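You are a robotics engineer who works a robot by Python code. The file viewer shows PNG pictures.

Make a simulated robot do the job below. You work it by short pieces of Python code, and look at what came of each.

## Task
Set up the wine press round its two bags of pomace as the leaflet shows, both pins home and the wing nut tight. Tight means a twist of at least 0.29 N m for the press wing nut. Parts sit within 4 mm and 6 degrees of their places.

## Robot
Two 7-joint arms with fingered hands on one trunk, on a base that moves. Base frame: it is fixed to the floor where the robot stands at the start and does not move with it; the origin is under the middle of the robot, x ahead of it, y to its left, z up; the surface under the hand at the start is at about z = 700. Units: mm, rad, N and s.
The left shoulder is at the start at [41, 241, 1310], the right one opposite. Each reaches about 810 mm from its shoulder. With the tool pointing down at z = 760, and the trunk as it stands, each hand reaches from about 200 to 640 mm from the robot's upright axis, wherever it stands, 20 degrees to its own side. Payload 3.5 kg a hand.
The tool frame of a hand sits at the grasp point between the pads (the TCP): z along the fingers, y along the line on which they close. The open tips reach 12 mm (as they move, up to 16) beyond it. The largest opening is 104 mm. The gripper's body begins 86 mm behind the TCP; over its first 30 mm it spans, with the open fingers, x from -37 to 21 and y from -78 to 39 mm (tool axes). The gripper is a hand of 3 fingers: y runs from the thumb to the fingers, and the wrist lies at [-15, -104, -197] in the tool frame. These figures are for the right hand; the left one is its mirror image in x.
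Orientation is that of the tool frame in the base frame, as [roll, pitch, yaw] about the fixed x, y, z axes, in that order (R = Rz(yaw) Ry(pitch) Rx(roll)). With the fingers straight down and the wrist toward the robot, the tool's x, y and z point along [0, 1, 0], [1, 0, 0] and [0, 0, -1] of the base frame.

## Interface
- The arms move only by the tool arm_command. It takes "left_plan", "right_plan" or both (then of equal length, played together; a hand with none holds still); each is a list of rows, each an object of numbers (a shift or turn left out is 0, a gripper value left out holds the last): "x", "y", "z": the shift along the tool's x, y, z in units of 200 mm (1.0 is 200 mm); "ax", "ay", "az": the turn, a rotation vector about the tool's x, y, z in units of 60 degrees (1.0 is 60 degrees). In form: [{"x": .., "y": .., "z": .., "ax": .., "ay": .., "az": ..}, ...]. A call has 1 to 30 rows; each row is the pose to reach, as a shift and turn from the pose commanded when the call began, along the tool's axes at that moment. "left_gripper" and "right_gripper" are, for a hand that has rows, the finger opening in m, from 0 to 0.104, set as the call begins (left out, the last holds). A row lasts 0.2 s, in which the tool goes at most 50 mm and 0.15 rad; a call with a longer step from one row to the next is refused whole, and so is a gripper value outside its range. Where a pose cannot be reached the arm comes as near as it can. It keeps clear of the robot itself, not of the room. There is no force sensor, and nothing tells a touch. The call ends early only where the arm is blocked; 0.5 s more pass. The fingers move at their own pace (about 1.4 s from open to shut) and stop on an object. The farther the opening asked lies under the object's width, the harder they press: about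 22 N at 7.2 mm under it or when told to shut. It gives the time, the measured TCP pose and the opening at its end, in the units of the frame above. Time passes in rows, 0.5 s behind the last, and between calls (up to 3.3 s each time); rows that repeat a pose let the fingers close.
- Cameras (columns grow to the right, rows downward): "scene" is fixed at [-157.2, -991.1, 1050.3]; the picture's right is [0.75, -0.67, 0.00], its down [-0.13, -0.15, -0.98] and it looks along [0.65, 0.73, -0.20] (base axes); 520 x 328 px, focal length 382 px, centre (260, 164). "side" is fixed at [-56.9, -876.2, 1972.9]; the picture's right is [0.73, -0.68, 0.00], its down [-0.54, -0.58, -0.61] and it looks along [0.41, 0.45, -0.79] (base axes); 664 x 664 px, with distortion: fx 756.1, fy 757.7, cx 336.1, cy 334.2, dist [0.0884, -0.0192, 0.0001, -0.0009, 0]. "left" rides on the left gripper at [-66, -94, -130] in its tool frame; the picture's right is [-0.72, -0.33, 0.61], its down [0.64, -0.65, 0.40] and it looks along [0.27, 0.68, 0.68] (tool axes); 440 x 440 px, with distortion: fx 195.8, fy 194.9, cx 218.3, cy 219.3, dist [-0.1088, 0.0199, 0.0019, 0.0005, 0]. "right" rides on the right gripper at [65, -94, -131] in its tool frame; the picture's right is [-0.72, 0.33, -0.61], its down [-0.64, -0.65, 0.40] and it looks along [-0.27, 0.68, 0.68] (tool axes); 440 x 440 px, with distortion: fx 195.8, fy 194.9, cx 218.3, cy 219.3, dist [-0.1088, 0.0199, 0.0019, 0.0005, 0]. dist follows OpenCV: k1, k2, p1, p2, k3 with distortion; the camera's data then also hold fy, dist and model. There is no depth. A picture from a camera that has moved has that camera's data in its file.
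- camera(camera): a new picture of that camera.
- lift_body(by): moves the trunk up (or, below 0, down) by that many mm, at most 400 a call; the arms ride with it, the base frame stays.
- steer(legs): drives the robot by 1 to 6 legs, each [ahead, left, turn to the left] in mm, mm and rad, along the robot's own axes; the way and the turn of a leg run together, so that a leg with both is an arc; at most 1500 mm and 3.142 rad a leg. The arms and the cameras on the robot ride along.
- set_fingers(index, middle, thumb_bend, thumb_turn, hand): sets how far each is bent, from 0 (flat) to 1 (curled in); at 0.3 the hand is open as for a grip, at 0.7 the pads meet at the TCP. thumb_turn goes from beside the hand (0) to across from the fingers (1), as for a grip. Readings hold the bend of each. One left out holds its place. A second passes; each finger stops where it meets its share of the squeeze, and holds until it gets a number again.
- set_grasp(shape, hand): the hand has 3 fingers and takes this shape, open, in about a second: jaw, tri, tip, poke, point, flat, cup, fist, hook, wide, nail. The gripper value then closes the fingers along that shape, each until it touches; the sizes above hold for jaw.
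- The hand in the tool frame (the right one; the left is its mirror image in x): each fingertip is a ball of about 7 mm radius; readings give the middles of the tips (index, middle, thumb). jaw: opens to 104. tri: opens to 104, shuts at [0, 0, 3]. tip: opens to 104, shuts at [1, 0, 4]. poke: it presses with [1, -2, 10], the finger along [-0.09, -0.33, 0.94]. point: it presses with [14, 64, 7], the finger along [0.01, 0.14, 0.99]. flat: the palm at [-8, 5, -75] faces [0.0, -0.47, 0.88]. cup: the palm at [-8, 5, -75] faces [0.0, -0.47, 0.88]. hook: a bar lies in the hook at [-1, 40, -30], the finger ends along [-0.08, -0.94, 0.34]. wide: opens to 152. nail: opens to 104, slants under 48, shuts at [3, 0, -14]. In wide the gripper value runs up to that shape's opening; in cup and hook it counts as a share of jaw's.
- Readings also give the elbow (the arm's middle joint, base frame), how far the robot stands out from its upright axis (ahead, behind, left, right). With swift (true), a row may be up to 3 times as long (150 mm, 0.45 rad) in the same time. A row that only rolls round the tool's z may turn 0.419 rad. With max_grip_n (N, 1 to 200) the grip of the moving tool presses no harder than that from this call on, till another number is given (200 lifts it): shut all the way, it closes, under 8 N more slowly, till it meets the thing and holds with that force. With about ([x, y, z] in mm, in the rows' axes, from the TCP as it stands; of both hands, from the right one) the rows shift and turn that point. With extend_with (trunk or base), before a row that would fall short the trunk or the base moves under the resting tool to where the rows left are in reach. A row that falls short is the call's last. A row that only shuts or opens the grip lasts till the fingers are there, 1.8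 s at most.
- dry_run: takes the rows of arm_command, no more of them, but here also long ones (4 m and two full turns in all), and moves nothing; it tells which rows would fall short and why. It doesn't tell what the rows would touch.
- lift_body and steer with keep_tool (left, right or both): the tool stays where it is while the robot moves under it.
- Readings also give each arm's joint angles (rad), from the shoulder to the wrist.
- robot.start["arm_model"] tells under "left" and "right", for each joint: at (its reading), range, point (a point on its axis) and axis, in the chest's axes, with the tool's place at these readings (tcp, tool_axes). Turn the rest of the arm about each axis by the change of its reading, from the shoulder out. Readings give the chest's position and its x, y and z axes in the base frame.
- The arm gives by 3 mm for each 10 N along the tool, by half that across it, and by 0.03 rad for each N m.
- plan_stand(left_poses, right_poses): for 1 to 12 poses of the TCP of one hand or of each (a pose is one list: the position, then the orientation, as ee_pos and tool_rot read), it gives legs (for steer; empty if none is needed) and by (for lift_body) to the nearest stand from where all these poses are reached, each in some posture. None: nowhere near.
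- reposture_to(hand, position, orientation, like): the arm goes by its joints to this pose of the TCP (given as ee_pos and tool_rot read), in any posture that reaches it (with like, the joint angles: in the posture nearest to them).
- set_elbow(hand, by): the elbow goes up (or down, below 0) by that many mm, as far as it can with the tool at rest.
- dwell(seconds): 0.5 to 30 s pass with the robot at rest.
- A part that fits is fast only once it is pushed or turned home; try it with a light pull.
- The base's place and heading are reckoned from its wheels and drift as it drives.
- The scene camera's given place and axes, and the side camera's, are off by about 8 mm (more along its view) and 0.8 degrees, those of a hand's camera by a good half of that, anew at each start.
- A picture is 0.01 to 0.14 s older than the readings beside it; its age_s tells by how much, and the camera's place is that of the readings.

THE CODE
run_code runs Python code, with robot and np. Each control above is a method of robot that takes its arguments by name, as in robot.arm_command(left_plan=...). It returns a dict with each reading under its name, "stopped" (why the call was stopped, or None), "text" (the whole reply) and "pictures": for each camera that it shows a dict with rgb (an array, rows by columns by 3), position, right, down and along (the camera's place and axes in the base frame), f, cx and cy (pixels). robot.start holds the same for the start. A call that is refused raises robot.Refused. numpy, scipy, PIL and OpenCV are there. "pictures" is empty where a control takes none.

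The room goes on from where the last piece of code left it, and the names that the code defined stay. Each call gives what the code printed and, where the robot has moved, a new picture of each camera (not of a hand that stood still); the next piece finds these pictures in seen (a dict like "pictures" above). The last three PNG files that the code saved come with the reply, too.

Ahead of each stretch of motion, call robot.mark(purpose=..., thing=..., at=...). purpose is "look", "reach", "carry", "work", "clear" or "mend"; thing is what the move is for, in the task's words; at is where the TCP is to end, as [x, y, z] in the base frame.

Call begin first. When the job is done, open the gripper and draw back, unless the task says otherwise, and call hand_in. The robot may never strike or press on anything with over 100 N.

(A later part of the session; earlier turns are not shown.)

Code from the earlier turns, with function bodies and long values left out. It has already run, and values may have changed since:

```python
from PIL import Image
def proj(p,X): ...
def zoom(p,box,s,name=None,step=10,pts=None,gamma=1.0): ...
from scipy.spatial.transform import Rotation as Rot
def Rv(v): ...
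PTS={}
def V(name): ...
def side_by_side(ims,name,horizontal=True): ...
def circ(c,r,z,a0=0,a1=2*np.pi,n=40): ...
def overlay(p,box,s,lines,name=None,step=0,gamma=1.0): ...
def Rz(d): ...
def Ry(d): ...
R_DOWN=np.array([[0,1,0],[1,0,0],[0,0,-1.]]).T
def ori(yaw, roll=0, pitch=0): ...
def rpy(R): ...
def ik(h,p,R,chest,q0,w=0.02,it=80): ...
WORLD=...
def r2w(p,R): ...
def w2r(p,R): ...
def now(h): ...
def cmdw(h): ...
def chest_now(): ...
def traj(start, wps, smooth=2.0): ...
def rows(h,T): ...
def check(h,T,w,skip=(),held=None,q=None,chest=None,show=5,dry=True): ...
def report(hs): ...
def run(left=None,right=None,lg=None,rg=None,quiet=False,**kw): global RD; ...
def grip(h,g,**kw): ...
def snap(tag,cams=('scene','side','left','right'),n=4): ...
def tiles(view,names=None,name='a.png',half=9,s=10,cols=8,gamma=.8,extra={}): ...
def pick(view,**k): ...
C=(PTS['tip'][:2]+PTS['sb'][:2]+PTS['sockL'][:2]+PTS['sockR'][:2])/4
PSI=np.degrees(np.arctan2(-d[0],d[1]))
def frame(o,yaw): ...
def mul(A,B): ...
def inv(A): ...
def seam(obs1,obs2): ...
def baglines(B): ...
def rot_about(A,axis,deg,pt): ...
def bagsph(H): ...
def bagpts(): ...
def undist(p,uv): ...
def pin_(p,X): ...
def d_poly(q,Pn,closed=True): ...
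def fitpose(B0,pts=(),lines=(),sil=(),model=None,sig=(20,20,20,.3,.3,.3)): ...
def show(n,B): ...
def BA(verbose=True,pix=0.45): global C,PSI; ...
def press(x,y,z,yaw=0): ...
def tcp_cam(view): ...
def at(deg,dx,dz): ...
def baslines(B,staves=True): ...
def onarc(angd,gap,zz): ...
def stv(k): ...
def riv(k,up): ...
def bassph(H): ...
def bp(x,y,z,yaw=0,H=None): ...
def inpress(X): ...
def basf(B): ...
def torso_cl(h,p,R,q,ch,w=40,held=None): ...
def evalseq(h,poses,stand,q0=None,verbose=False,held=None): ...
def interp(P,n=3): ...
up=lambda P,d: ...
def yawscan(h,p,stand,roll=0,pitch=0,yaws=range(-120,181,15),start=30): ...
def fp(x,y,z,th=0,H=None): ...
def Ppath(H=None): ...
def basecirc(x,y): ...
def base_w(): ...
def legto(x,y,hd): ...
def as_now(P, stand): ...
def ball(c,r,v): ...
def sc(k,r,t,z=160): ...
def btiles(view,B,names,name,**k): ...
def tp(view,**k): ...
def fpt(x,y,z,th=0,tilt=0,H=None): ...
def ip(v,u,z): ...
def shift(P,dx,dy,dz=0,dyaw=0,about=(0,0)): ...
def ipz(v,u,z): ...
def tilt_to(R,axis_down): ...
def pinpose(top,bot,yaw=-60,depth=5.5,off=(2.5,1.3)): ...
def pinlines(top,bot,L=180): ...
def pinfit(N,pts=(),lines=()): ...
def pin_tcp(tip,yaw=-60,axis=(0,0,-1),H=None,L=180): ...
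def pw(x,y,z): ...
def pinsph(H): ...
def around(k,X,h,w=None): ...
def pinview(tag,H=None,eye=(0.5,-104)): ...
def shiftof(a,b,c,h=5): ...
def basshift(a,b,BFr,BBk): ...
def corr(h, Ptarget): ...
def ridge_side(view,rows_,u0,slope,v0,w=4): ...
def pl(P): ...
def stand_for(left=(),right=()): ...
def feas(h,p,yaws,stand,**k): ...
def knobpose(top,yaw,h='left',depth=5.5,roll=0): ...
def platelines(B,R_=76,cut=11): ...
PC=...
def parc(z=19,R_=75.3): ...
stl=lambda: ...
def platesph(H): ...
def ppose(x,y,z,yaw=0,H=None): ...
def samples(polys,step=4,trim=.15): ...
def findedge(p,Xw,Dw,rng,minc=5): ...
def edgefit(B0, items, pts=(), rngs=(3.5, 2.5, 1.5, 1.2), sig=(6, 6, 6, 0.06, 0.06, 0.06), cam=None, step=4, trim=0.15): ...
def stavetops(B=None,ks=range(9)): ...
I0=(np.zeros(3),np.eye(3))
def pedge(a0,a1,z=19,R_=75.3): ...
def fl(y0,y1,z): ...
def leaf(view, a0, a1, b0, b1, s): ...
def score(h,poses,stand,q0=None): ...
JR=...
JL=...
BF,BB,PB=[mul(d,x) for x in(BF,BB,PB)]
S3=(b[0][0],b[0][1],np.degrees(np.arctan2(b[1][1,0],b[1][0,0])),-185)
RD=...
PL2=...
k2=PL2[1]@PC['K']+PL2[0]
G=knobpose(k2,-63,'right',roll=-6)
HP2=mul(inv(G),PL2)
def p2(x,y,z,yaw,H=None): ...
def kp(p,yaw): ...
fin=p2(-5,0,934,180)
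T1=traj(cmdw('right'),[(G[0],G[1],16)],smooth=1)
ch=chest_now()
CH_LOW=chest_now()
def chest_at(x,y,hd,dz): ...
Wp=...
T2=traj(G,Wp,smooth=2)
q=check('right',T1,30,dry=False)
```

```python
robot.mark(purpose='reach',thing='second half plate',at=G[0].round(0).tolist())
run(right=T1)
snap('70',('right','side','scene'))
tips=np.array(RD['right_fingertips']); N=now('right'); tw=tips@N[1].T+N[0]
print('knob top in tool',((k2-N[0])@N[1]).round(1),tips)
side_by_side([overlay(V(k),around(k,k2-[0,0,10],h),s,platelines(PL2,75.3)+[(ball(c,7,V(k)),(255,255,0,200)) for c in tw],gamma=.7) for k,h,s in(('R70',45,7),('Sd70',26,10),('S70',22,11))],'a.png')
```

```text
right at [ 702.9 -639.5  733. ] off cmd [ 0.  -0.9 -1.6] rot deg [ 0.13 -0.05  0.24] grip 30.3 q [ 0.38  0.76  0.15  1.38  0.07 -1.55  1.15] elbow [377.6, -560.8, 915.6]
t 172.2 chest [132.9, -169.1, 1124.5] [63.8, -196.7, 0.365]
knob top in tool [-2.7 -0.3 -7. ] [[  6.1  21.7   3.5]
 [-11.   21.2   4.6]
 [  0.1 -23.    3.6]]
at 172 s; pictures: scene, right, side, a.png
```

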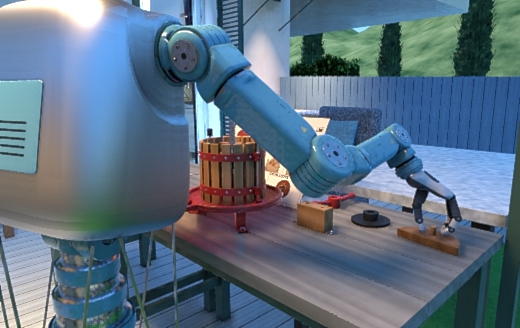

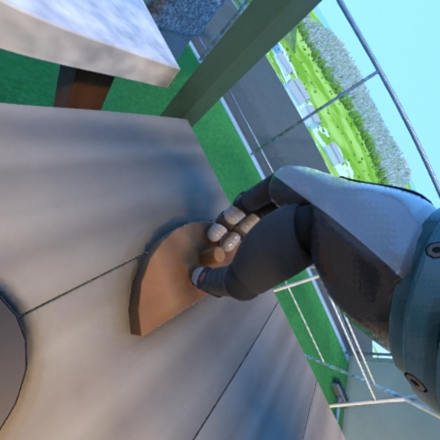

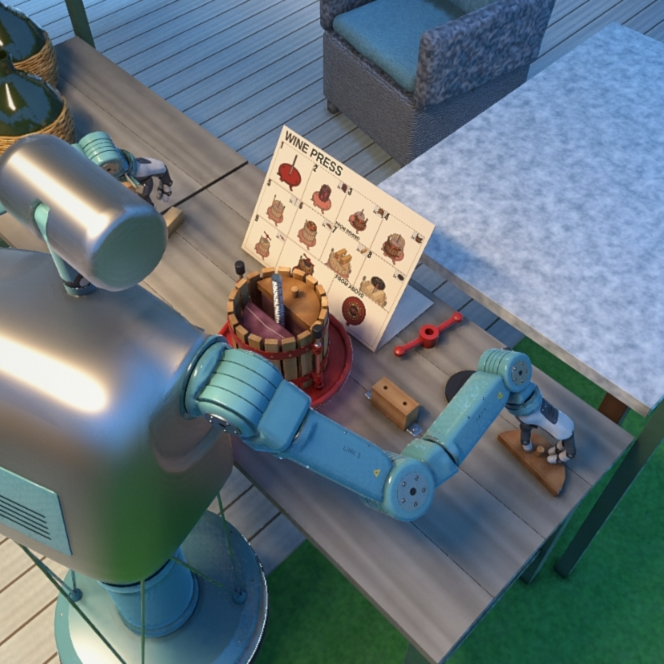

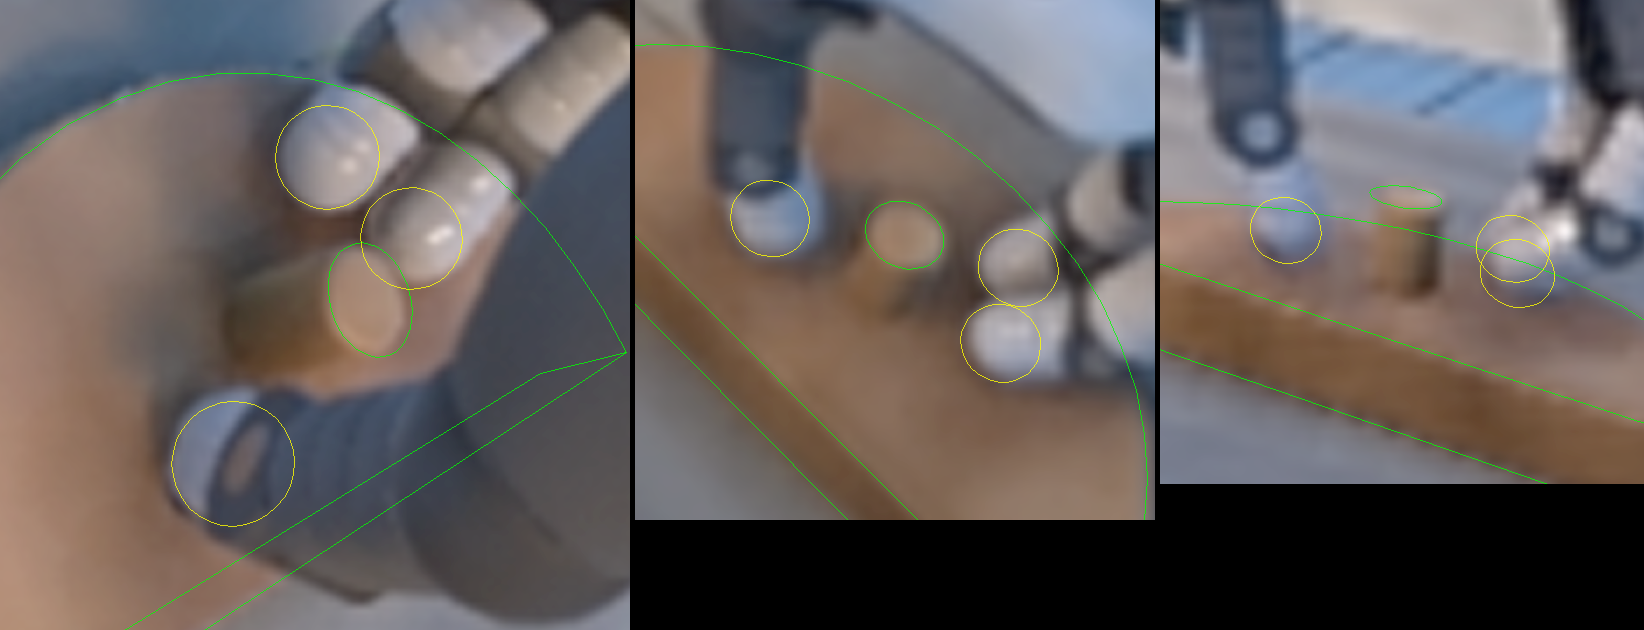

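```python
p,R=cmdw('right'); p=p+[0,0,1.5]
run(right=[(p,R)]*4,rg=0,max_grip_n=14)
print(RD['right_fingertips'])
if not RD['stopped'] and 3<RD['right_grip_width']<14:
    HP2=mul(inv(now('right')),PL2)
    T=traj((p,R),[(p+[0,0,16],R,9),kp((697,-590,810),-48)+(32,.11)],smooth=1.5)
    robot.mark(purpose='carry',thing='second half plate',at=pw(-40,0,919).round(0).tolist())
    run(right=T)
    snap('71',('right','side','scene'))
    B=mul(now('right'),HP2)
    side_by_side([overlay(V(k),around(k,B[1]@[35,0,15]+B[0],h),s,platelines(B,75.3),gamma=.7,step=10) for k,h,s in(('R71',95,4.4),('Sd71',45,7))],'a.png')
```

```text
right at [ 703.6 -639.8  736. ] off cmd [ 0.7 -1.2 -0.1] rot deg [-0.01 -0.05  0.08] grip 6.7 q [ 0.38  0.76  0.15  1.38  0.08 -1.56  1.15] elbow [377.6, -560.8, 915.6]
t 173.5 chest [132.9, -169.2, 1124.5] [63.8, -196.7, 0.365]
[[6.4, 10.3, 3.0], [-10.9, 6.9, 5.2], [0.9, -14.9, 3.4]]
right at [ 696.1 -591.3  812. ] off cmd [-0.9 -1.3  2. ] rot deg [-0.27  0.16  0.21] grip 5.5 q [ 0.32  0.83  0.2   1.72  0.2  -1.72  0.98] elbow [366.6, -581.0, 927.1]
t 175.1 chest [133.0, -169.1, 1124.4] [63.8, -196.7, 0.365]
at 175 s; pictures: scene, right, side, a.png
```

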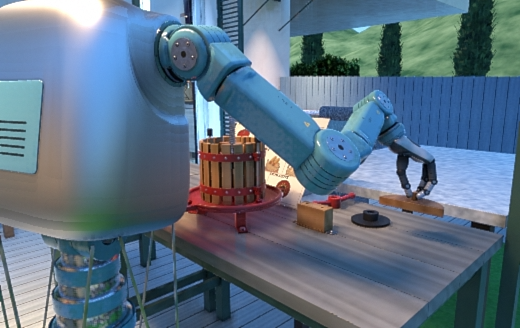

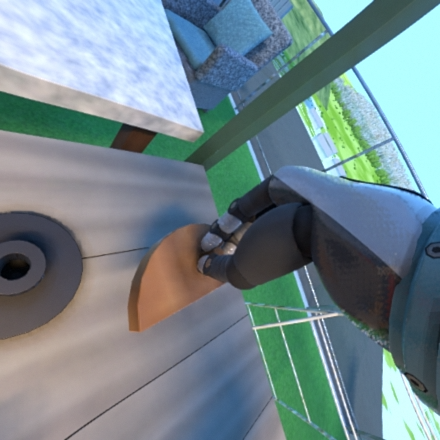

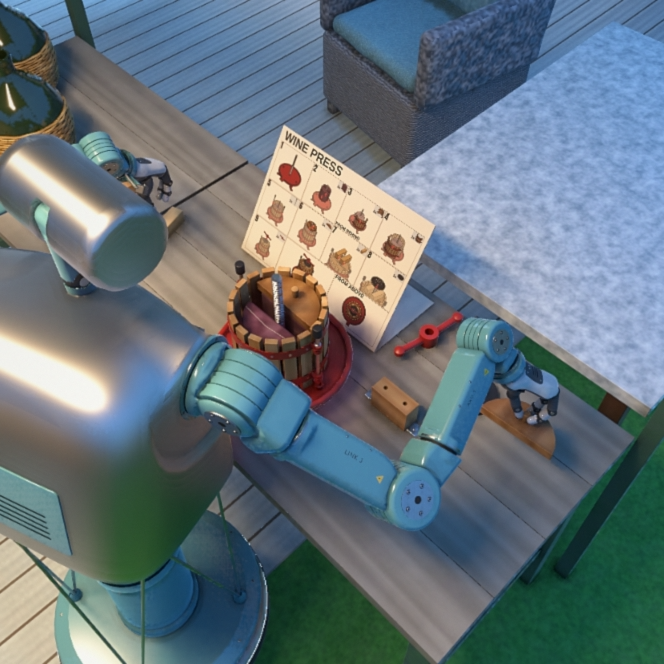

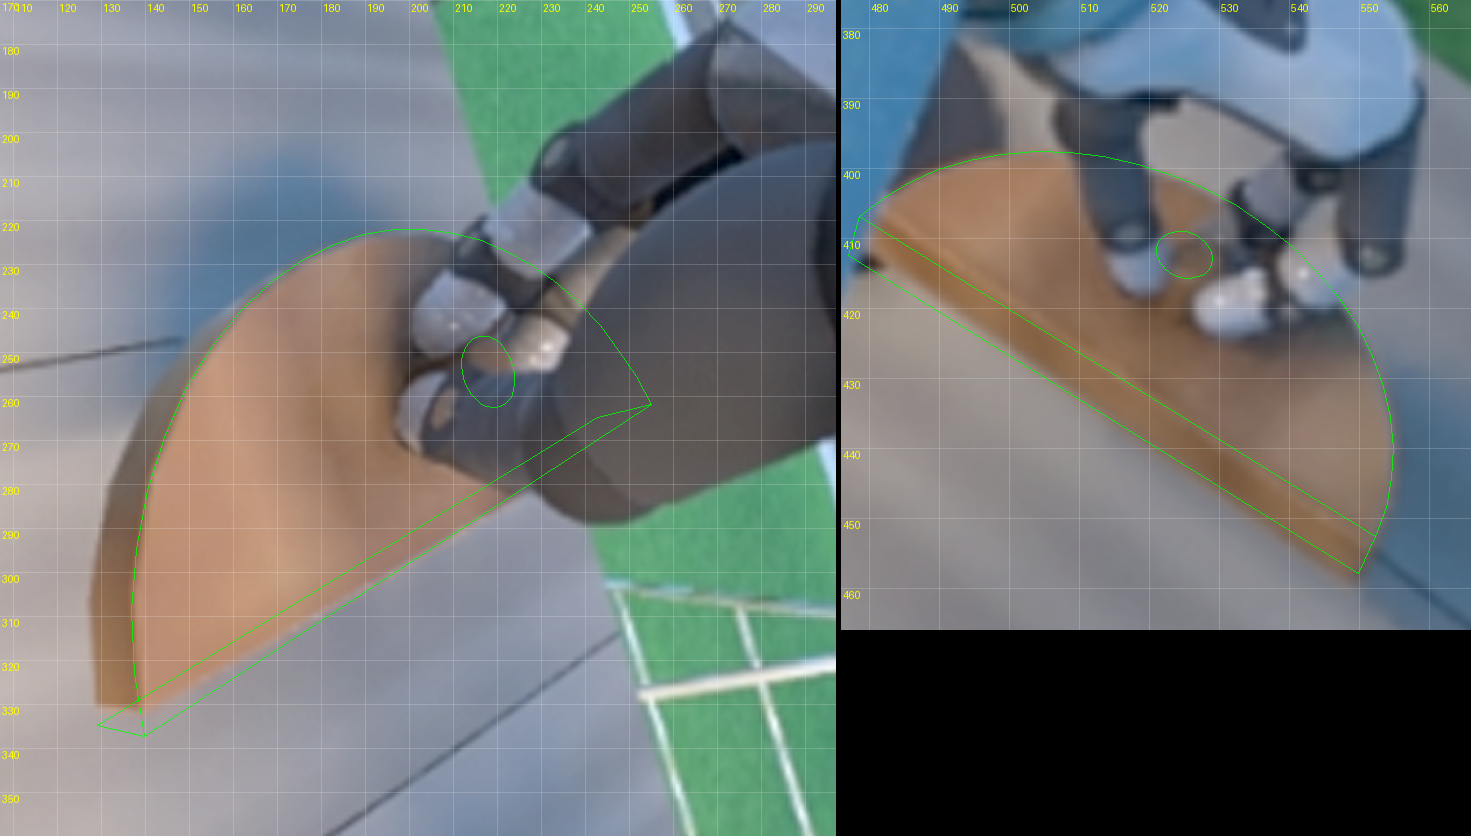

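```python
Bp=fitpose(B,pts=[('R71',PC['Bt'],(139.3,331.2)),('R71',PC['Bb'],(128.7,330.3)),('Sd71',PC['At'],(552.2,453.8)),('Sd71',PC['Ab'],(549.5,459.3))],lines=[('R71',fl(-80,80,19),[(221,283.3)]),('R71',parc(),[(138.2,300),(152,255),(180,226.5)]),('Sd71',fl(-80,80,19),[(483,407.0),(515,429.2)]),('Sd71',parc(),[(500,397.8),(554.5,438)])],sig=(4,4,4,.03,.03,.1))
show('pred',B); show('fit',Bp)
HP2=mul(inv(now('right')),Bp)
fin=p2(-12,0,938,180); yf=np.degrees(np.arctan2(fin[1][1,1],fin[1][0,1])); print(yf)
Wp=[kp((685,-530,880),-25)+(38,.14),kp((610,-370,1010),52)+(38,.14),kp((490,-255,1047),118)+(38,.14),p2(-22,-8,1005,180)+(30,.1),p2(-16,0,965,180)+(24,),fin+(14,)]
T2=traj(cmdw('right'),Wp,smooth=2); print(len(T2),np.degrees(np.linalg.norm(Rot.from_matrix(cmdw('right')[1].T@T2[-1][1]).as_rotvec())))
check('right',T2,6,held=platesph(HP2),show=7)
```

```text
res [ 0.5  0.4 -0.  -0.4 -0.1  0.4 -0.1  0.   0.8 -0.  -0.8 -0.4  0.5 -0.  -0.1 -0.5]
pred [ 654.  -598.3  777.5] xyz deg [-0.2  0.3  8.4]
fit [ 654.8 -598.4  777. ] xyz deg [0.8 0.1 6.4]
127.48534661283037
30 175.48077706467112
right 30 rows; ik err 0.0 margin 0.17 q [-0.71  2.23  1.03  2.35  2.24 -0.73 -0.82] [('held-spindle', 14, 29), ('held-basR', 17, 29), ('held-basB', 25, 29), ('held-pinL', 28, 29), ('fingers-spindle', 31, 29), ('held-pinR', 32, 29), ('fingers-basR', 45, 29)]
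dry: every row is in reach
right fingertips at the last pose, as now bent (base frame): [[415.0, -170.0, 969.0], [429.0, -159.0, 970.0], [432.0, -181.0, 970.0]]
at 175 s; pictures: scene, side
```

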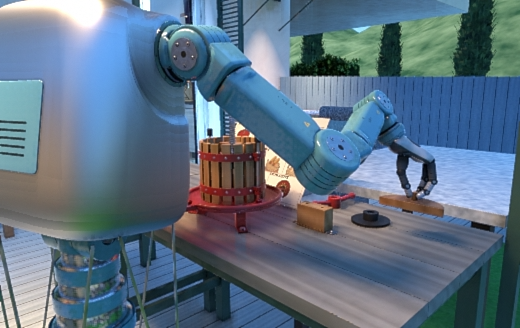

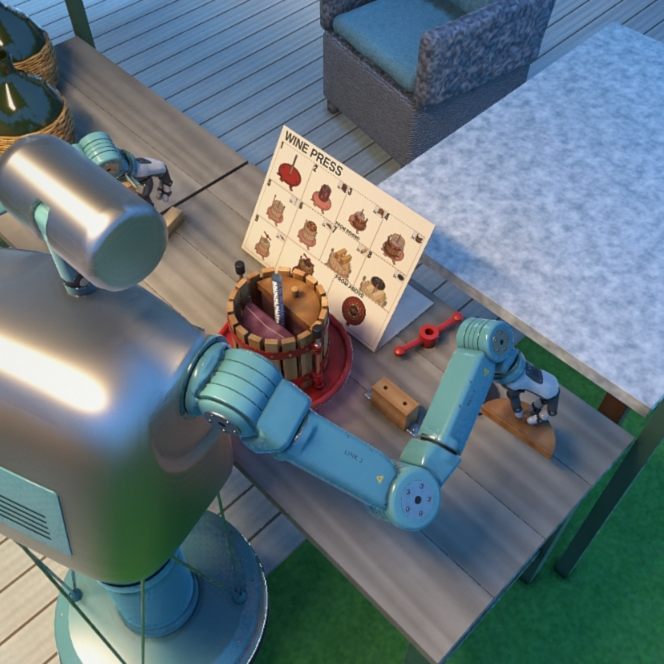

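```python
robot.mark(purpose='carry',thing='second half plate',at=pw(-40,0,919).round(0).tolist())
run(right=T2)
```

```text
right at [ 429.4 -174.9  972.8] off cmd [ 0.2 -1.  -0.2] rot deg [-0.09 -0.04 -0.38] grip 6.6 q [ 1.1   0.69 -0.59  2.35  1.71 -1.63 -0.43] elbow [496.4, -481.8, 991.2]
t 181.5 chest [132.0, -167.4, 1126.7] [63.8, -196.7, 0.365]
at 181 s; pictures: scene, right, side
```

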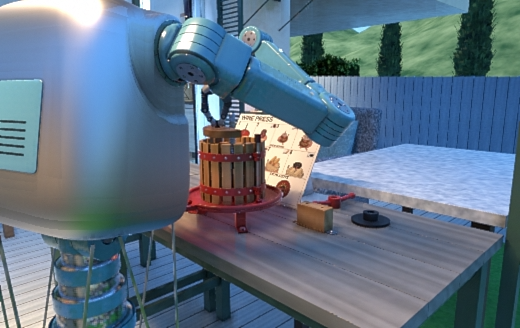

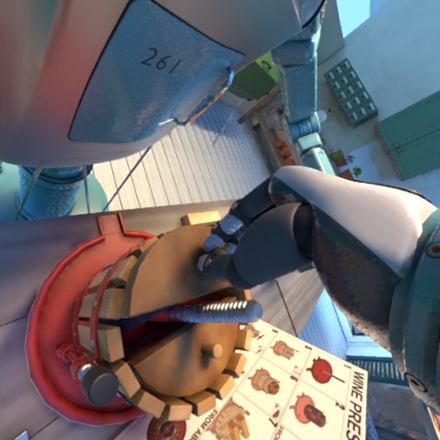

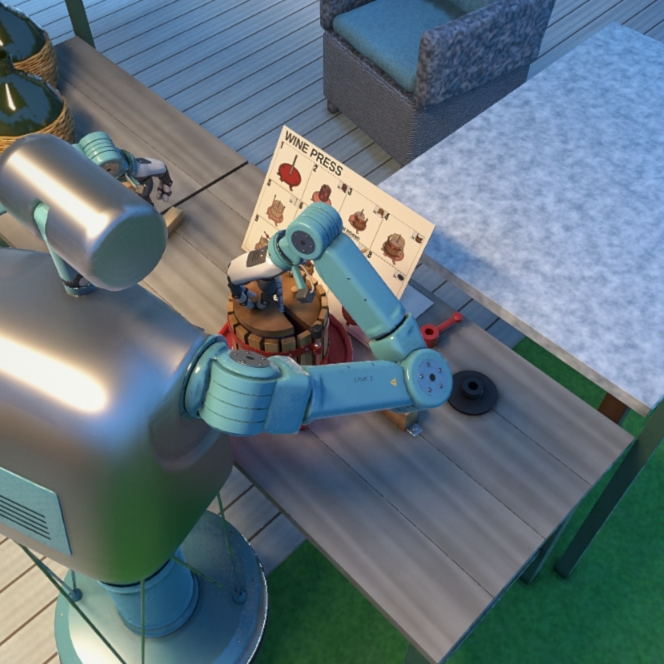

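```python
snap('72',('right','side','scene'))
B=mul(now('right'),HP2); show('pred',mul(inv(press(0,0,0,180)),B))
overlay(V('R72'),(90,170,310,400),5.4,platelines(B,75.3)+stl()+[circ(C,6.25,993.2)],'a.png',gamma=.7,step=10)
side_by_side([overlay(V('Sd72'),(220,250,335,350),7.5,platelines(B,75.3)+stl(),gamma=.7,step=10),overlay(V('S72'),(190,105,270,155),9,platelines(B,75.3),gamma=.7,step=10)],'b.png')
```

```text
pred [ 11.8   1.4 937.8] xyz deg [ 0.1  0.  -0.4]
at 181 s; pictures: a.png, b.png
```

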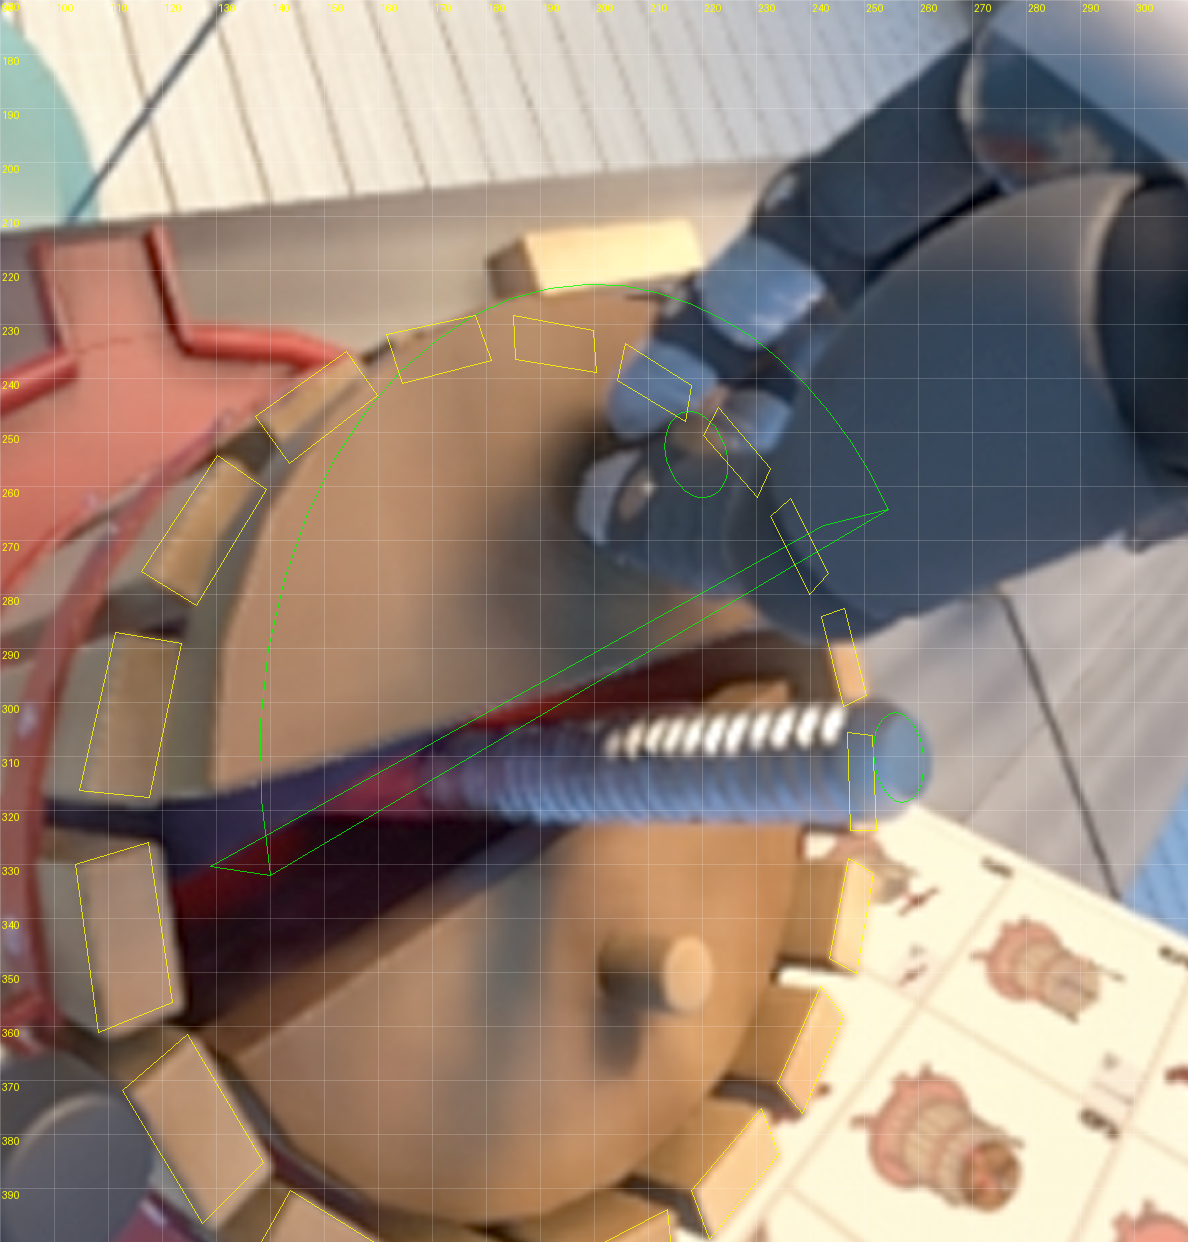

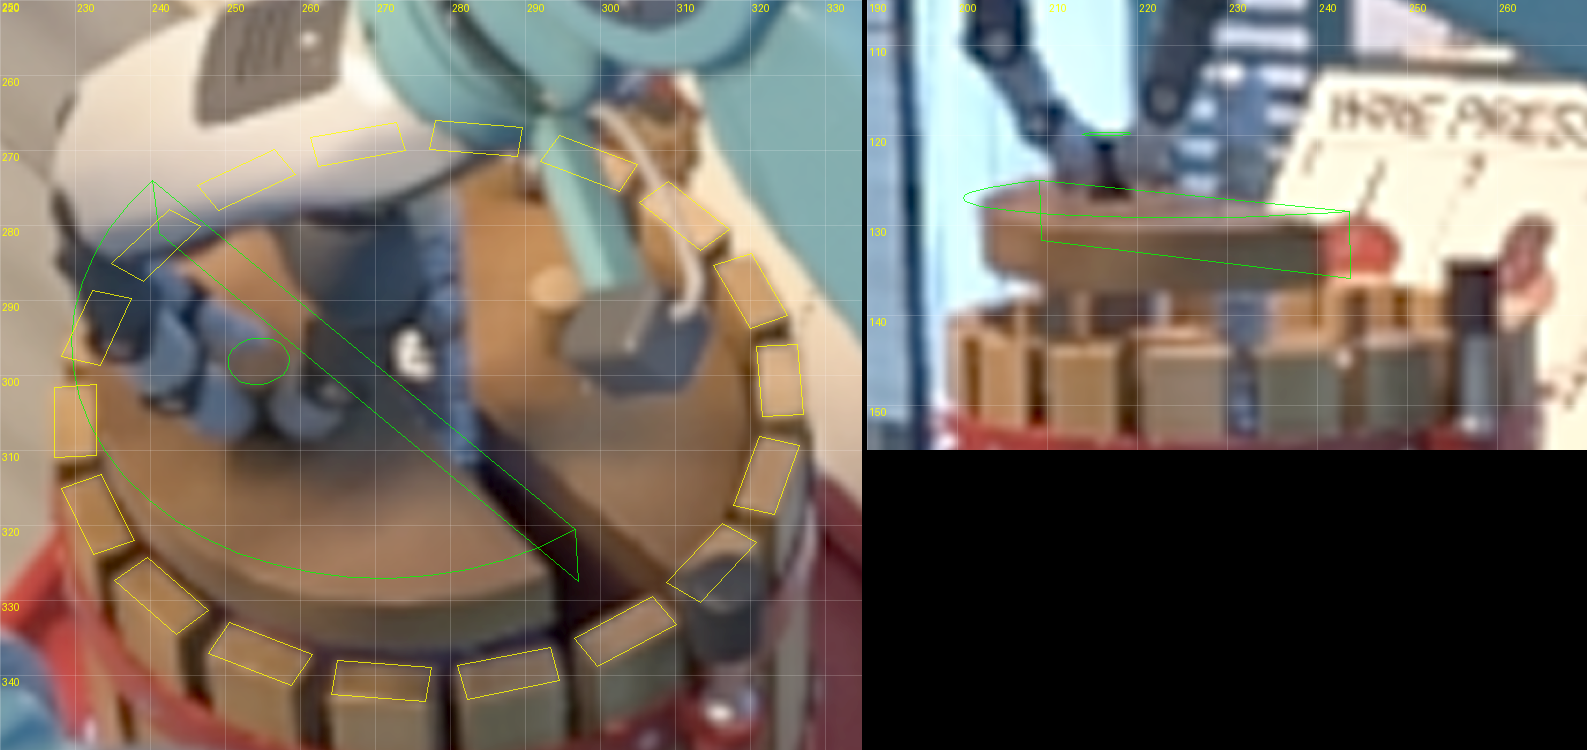

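```python
import inspect
edgefit(I0,[('R72',stavetops(BF,range(9))+stavetops(BB,range(9)))],cam='R72',sig=(3,3,3,.01,.01,.01))
Bp=fitpose(B,pts=[('R72',PC['Bt'],(129.5,315.5)),('Sd72',PC['Bt'],(293.5,326))],
  lines=[('R72',fl(-74,74,19),[(178,302),(215,289.5),(232,285.5)]),('R72',pedge(-81,81),[(131,295),(141,260),(160,236),(190,224.5)]),('Sd72',pedge(-81,81),[(275,330.3),(250,325),(233,307)])],sig=(5,5,5,.05,.05,.3))
print(inpress(Bp[0]),Rot.from_matrix(Rz(-PSI)@Bp[1]).as_euler('xyz',degrees=True))
L=platelines(Bp,75.3)+[(l,(255,0,0,200)) for l in platelines(PB,75.3)]+[(l,(0,128,255,200)) for l in stavetops(BF)+stavetops(BB)]
overlay(V('R72'),(90,190,330,430),4,L,'a.png')
overlay(V('Sd72'),around('Sd72',pw(0,0,940),70),7,L,'b.png')
overlay(V('S72'),around('S72',pw(0,0,940),50),9,L,'c.png')
```

```text
edgefit n 100 med 0.3 x [-0.1 -1.  -0.7] [ 0.74  0.09 -0.1 ]
res [-0.2  0.2 -0.5 -0.1 -0.6  0.5 -1.  -0.4  0.5  0.5  0.   0.3 -0.1  0.9]
[-11.159 -10.784 940.276] [  1.023   4.175 169.354]
at 181 s; pictures: a.png, b.png, c.png
```

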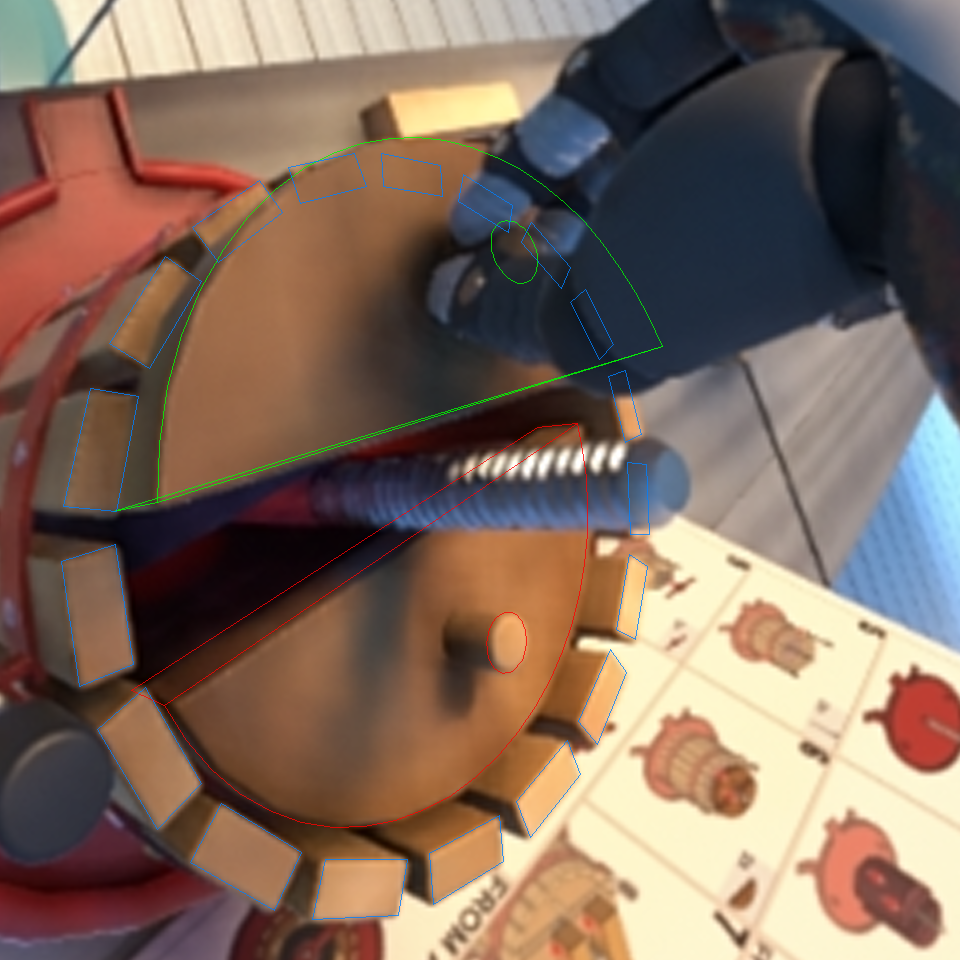

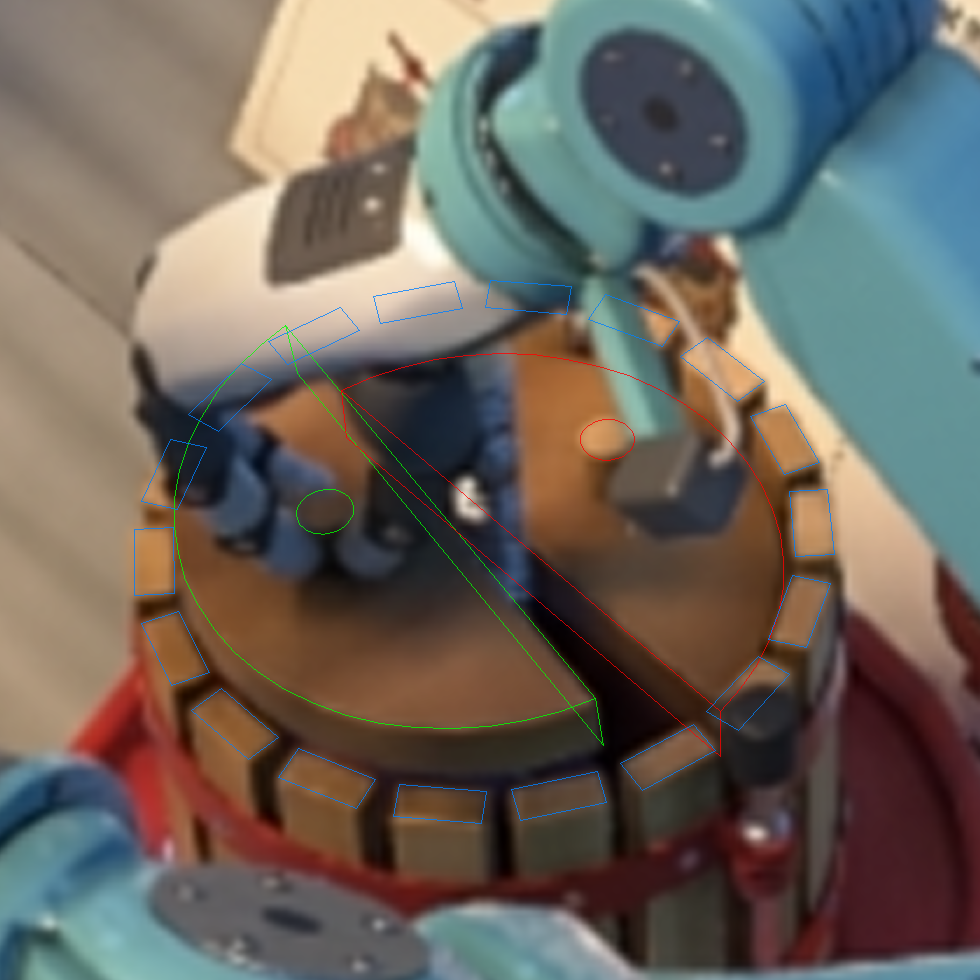

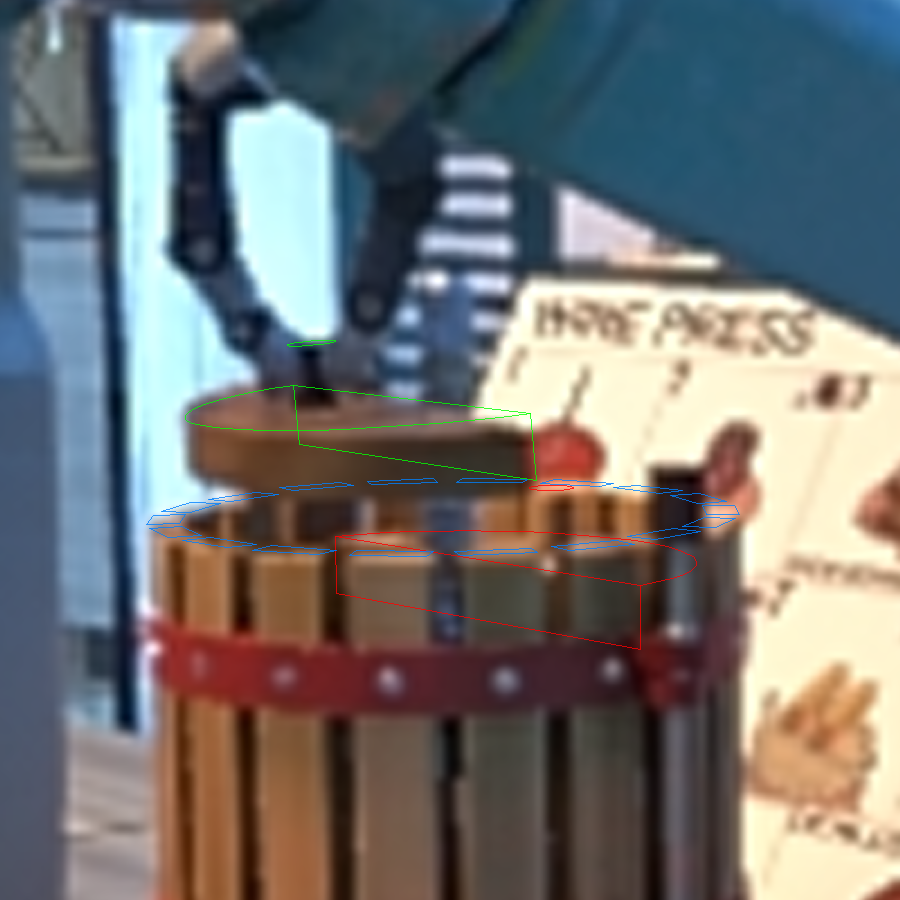

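```python
bx=around('S72',pw(-30,-20,950),16,30);print(bx)
zoom(V('S72'),bx,16,step=5,gamma=.7).save('a.png')
Kk=mul(inv(cmdw('right')),B); 
print('knob pred',inpress(B[1]@PC['K']+B[0]),'knob fit',inpress(Bp[1]@PC['K']+Bp[0]))
print(RD['text'])
```

```text
(198, 114, 258, 146)
knob pred [-51.861  -1.041 976.772] knob fit [-53.027  -2.205 976.254]
time: 181.5
left_ee_pos: [532.6, 316.8, 799.6]
left_tool_rot: [-3.138, 0.005, 1.905]
left_grip_width: 24.3
left_shape: jaw
left_bend: [0.61, 0.61, 0.61, 1.0]
left_fingertips: [[-6.8, 18.7, 4.8], [10.9, 19.0, 3.7], [0.6, -19.2, 3.4]]
left_joint angles: [1.105, 0.871, -1.004, 1.564, 0.803, -1.045, 0.632]
left_elbow: [152.8, 329.5, 1004.1]
right_ee_pos: [423.5, -173.4, 972.8]
right_tool_rot: [3.129, 0.116, -2.498]
right_grip_width: 6.6
right_shape: jaw
right_bend: [0.7, 0.7, 0.67, 1.0]
right_fingertips: [[4.6, 7.4, 2.5], [-12.2, 8.3, 2.9], [0.9, -9.7, 2.6]]
right_joint angles: [1.103, 0.688, -0.59, 2.347, 1.714, -1.627, -0.426]
right_elbow: [496.4, -481.8, 991.2]
right joints allow a turn about the tool's z of: [0.349, -3.142]
trunk travel left (down, up): [-219.0, 535.0]
robot x, y, heading: [63.8, -196.7, 0.365]
stands out: [679.0, 240.0, 531.0, 494.0]
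chest position: [132.0, -167.4, 1126.7]
chest axes: [[0.9145, 0.3516, -0.2], [-0.3589, 0.9334, 0.0], [0.1867, 0.0718, 0.9798]]
at 181 s; pictures: a.png
```

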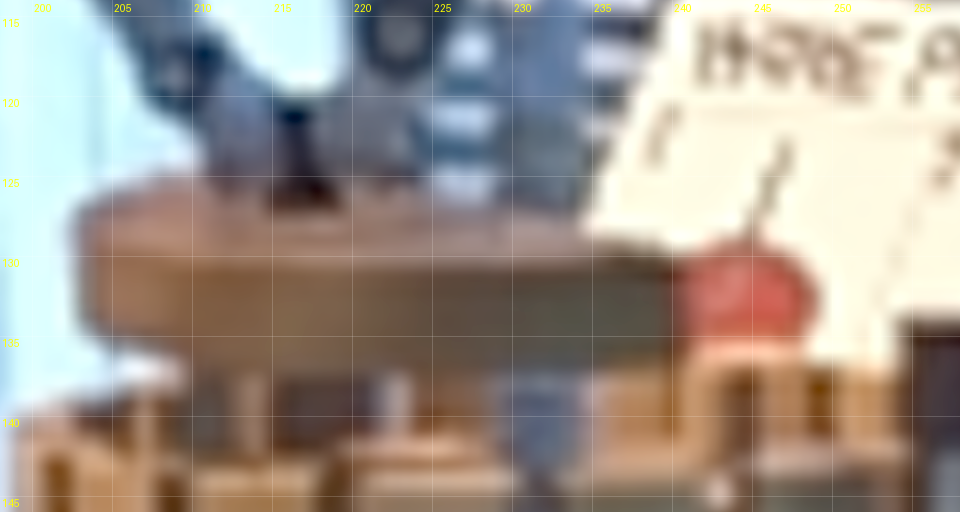

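```python
edgefit(I0,[('S72',stavetops(BF,range(5,9))+stavetops(BB,range(0,3)))],cam='S72',sig=(2,2,2,.002,.002,.002),rngs=(1.5,1.2),step=3) if False else None
o=-0.5
Bp=fitpose(B,pts=[('R72',PC['Bt'],(129.5,315.5)),('Sd72',PC['Bt'],(293.5,326)),('S72',PC['Bt'],(240.3,129.4+o)),('S72',PC['Bb'],(240.3,136.3+o))],
  lines=[('R72',fl(-74,74,19),[(178,302),(215,289.5),(232,285.5)]),('R72',pedge(-81,81),[(131,295),(141,260),(160,236),(190,224.5)]),('Sd72',pedge(-81,81),[(275,330.3),(250,325),(233,307)]),
  ('S72',pedge(-81,81),[(210,130+o),(220,130.6+o),(230,130.4+o),(206,125.6+o)]),('S72',pedge(-20,81,0),[(210,136.8+o),(220,137.3+o)]),('S72',fl(-74,74,19),[(230,127.2+o),(235,128.4+o)])],sig=(5,5,5,.05,.05,.3))
print(inpress(Bp[0]),Rot.from_matrix(Rz(-PSI)@Bp[1]).as_euler('xyz',degrees=True),'knob fit',inpress(Bp[1]@PC['K']+Bp[0]))
L=platelines(Bp,75.3)
overlay(V('R72'),(90,190,330,430),4,L,'a.png')
overlay(V('Sd72'),around('Sd72',pw(0,0,940),70),7,L,'b.png')
HP2n=mul(inv(cmdw('right')),Bp)
print(list(WORLD))
for z in (925,886):
    P=p2(-1.3,0,z,180,HP2n); print(P[0],Rot.from_matrix(P[1]@R_DOWN.T).as_euler('xyz',degrees=True))
```

```text
res [-0.3  0.  -0.6  0.3  0.6 -0.2  1.   0.3 -0.7  0.4 -1.  -0.4  0.8  0.9 -0.5  0.1  0.1  0.8 -0.   0.2  0.3  0.2 -0.5 -0.5  0.1  0.3]
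[-11.245  -9.43  940.826] [ -0.984   3.453 169.352] knob fit [-52.917  -2.277 977.34 ]
['table', 'tray', 'rim', 'spindle', 'leaflet', 'blk1', 'blk2', 'holder', 'bungs', 'airlock', 'demijohn', 'bagF', 'bagB', 'basR', 'basB', 'pinR', 'pinL']
[ 440.697 -171.461  959.749] [ -3.578  -2.636 138.01 ]
[ 440.697 -171.461  920.749] [ -3.578  -2.636 138.01 ]
at 181 s; pictures: a.png, b.png
```

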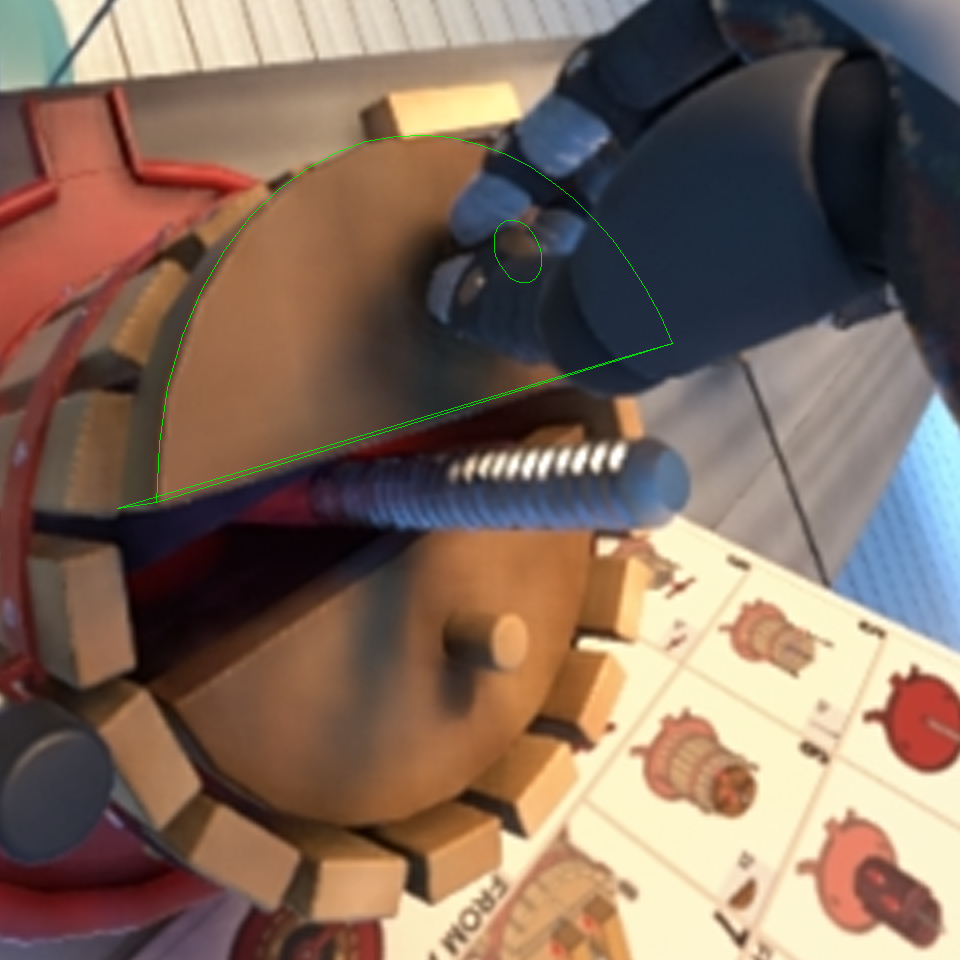

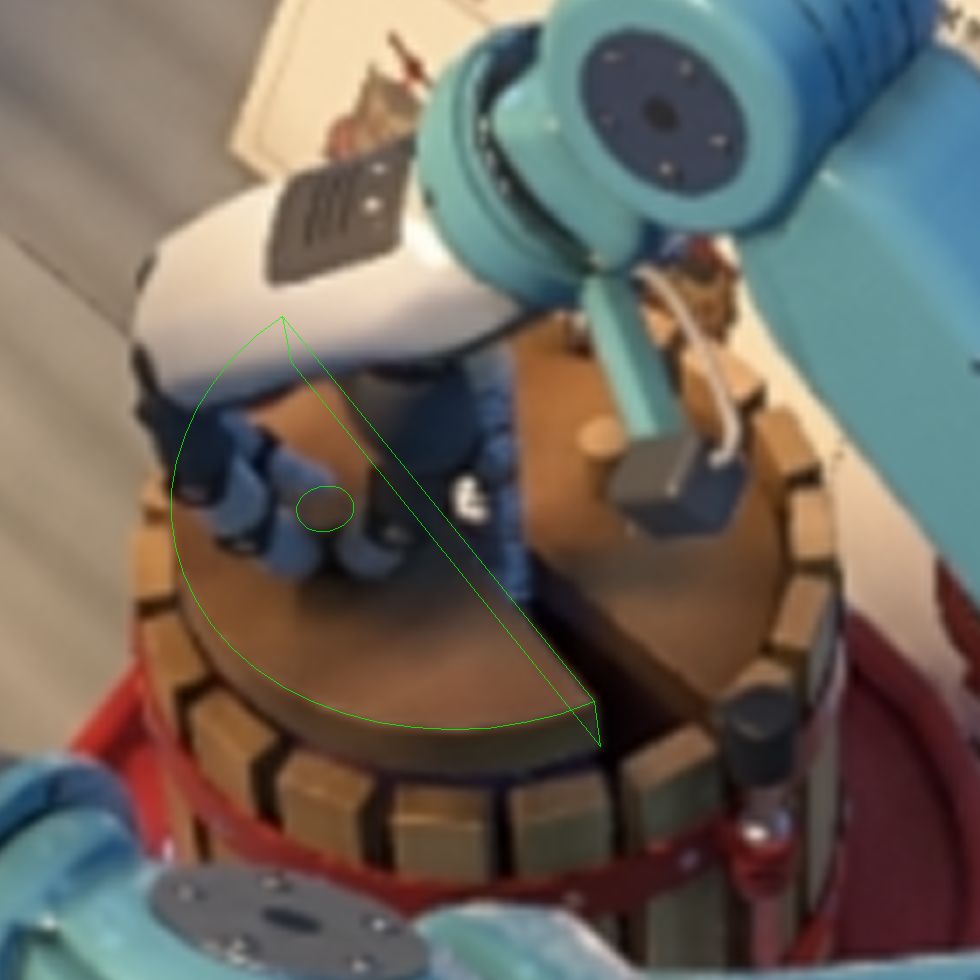

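```python
HP2=HP2n
def p2t(x,y,z,yaw,t):
    P=press(x,y,z,yaw); return mul((P[0],P[1]@Ry(t)),inv(HP2))
for t in (0,2,3.4):
  for yaw in (180,178.5):
    P1=p2t(-1.5,0,928,yaw,t);P2=p2t(-1.5,0,887,yaw,t)
    T=traj(cmdw('right'),[(*P1,10,.06),(*P2,10)],1)
    print(t,yaw);check('right',T,8,skip=('bagF','bagB'),held=platesph(HP2),dry=False,show=6)
    check('right',[P2,(P2[0]+[0,0,40],P2[1]),(P2[0]+[0,0,80],P2[1])],25,skip=('bagF','bagB'),dry=False,show=3)
```

```text
0 180
right 9 rows; ik err 0.0 margin 0.19 q [ 1.22  0.83 -0.95  2.19  1.83 -1.4  -0.8 ] [('held-spindle', 4, 8), ('held-basR', 5, 5), ('held-basB', 9, 5), ('fingers-spindle', 11, 8), ('hand-spindle', 12, 8), ('fingers-basR', 16, 8)]
right 3 rows; ik err 0.0 margin 0.32 q [ 1.31  0.71 -0.73  2.16  1.95 -1.61 -0.63] [('fingers-basR', 11, 0), ('fingers-spindle', 11, 0), ('hand-spindle', 12, 0)]
0 178.5
right 8 rows; ik err 0.0 margin 0.19 q [ 1.2   0.82 -0.93  2.2   1.81 -1.41 -0.77] [('held-spindle', 3, 3), ('held-basR', 5, 4), ('held-basB', 8, 4), ('fingers-spindle', 11, 7), ('hand-spindle', 12, 7), ('fingers-basR', 16, 7)]
right 3 rows; ik err 0.0 margin 0.31 q [ 1.3   0.71 -0.73  2.17  1.94 -1.6  -0.6 ] [('fingers-basR', 11, 0), ('fingers-spindle', 11, 0), ('hand-spindle', 12, 0)]
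2 180
right 9 rows; ik err 0.0 margin 0.19 q [ 1.23  0.83 -0.96  2.22  1.8  -1.39 -0.78] [('held-spindle', 4, 8), ('held-basR', 5, 6), ('held-basB', 9, 5), ('fingers-basR', 13, 8), ('hand-spindle', 13, 8), ('fingers-spindle', 13, 8)]
right 3 rows; ik err 0.0 margin 0.29 q [ 1.32  0.71 -0.74  2.19  1.93 -1.6  -0.62] [('fingers-basR', 8, 0), ('hand-spindle', 13, 0), ('fingers-spindle', 13, 0)]
2 178.5
right 8 rows; ik err 0.0 margin 0.19 q [ 1.21  0.83 -0.94  2.23  1.78 -1.4  -0.75] [('held-spindle', 4, 7), ('held-basR', 5, 5), ('held-basB', 8, 4), ('fingers-basR', 13, 7), ('hand-spindle', 13, 7), ('fingers-spindle', 13, 7)]
right 3 rows; ik err 0.0 margin 0.28 q [ 1.31  0.71 -0.73  2.2   1.91 -1.6  -0.59] [('fingers-basR', 8, 0), ('hand-spindle', 13, 0), ('fingers-spindle', 14, 0)]
3.4 180
right 9 rows; ik err 0.0 margin 0.18 q [ 1.24  0.84 -0.97  2.24  1.78 -1.39 -0.77] [('held-spindle', 4, 8), ('held-basR', 4, 6), ('held-basB', 9, 5), ('fingers-basR', 11, 8), ('hand-spindle', 15, 8), ('fingers-spindle', 15, 8)]
right 3 rows; ik err 0.0 margin 0.27 q [ 1.32  0.71 -0.74  2.21  1.91 -1.6  -0.61] [('fingers-basR', 6, 0), ('hand-spindle', 15, 0), ('fingers-spindle', 15, 0)]
3.4 178.5
right 8 rows; ik err 0.0 margin 0.18 q [ 1.21  0.83 -0.95  2.25  1.76 -1.39 -0.74] [('held-spindle', 4, 3), ('held-basR', 4, 5), ('held-basB', 8, 4), ('fingers-basR', 11, 7), ('hand-spindle', 15, 7), ('fingers-spindle', 15, 7)]
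right 3 rows; ik err 0.0 margin 0.26 q [ 1.32  0.71 -0.74  2.21  1.9  -1.59 -0.58] [('fingers-basR', 6, 0), ('hand-spindle', 15, 0), ('fingers-spindle', 15, 0)]
at 181 s; pictures: none, as the robot has not moved
```

```python
P1=p2t(-1.8,0,926,180,0.7)
T=traj(cmdw('right'),[(*P1,8,.06)],1)
robot.mark(purpose='carry',thing='second half plate',at=[float(v) for v in w2r(*P1)[0]])
run(right=T)
snap('73',('scene','side','right'))
B=mul(cmdw('right'),HP2)
edgefit(I0,[('R73',stavetops(BB,range(9))+stavetops(BF,range(6,9)))],cam='R73',sig=(3,3,3,.01,.01,.01))
L=platelines(B,75.3)+[(l,(255,0,0,200)) for l in platelines(PB,75.3)]+[(l,(0,128,255,200)) for l in stavetops(BF)+stavetops(BB)]
overlay(V('R73'),(90,190,330,430),4,L,'a.png',step=20)
overlay(V('Sd73'),around('Sd73',pw(0,0,940),70),7,L,'b.png',step=10)
overlay(V('S73'),around('S73',pw(0,0,935),22,42),12,L,'c.png',step=5)
```

```text
right at [ 443.  -172.9  960.1] off cmd [ 3.2 -1.5 -0.1] rot deg [ 0.13  0.14 -0.02] grip 6.2 q [ 1.09  0.64 -0.62  2.19  1.8  -1.69 -0.67] elbow [493.9, -467.5, 983.1]
t 182.8 chest [131.9, -167.5, 1126.8] [63.8, -196.7, 0.365]
edgefit n 88 med 0.29 x [-2.1 -0.7  0.2] [ 0.43 -0.09 -0.18]
at 183 s; pictures: scene, right, side, a.png, b.png, c.png
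```

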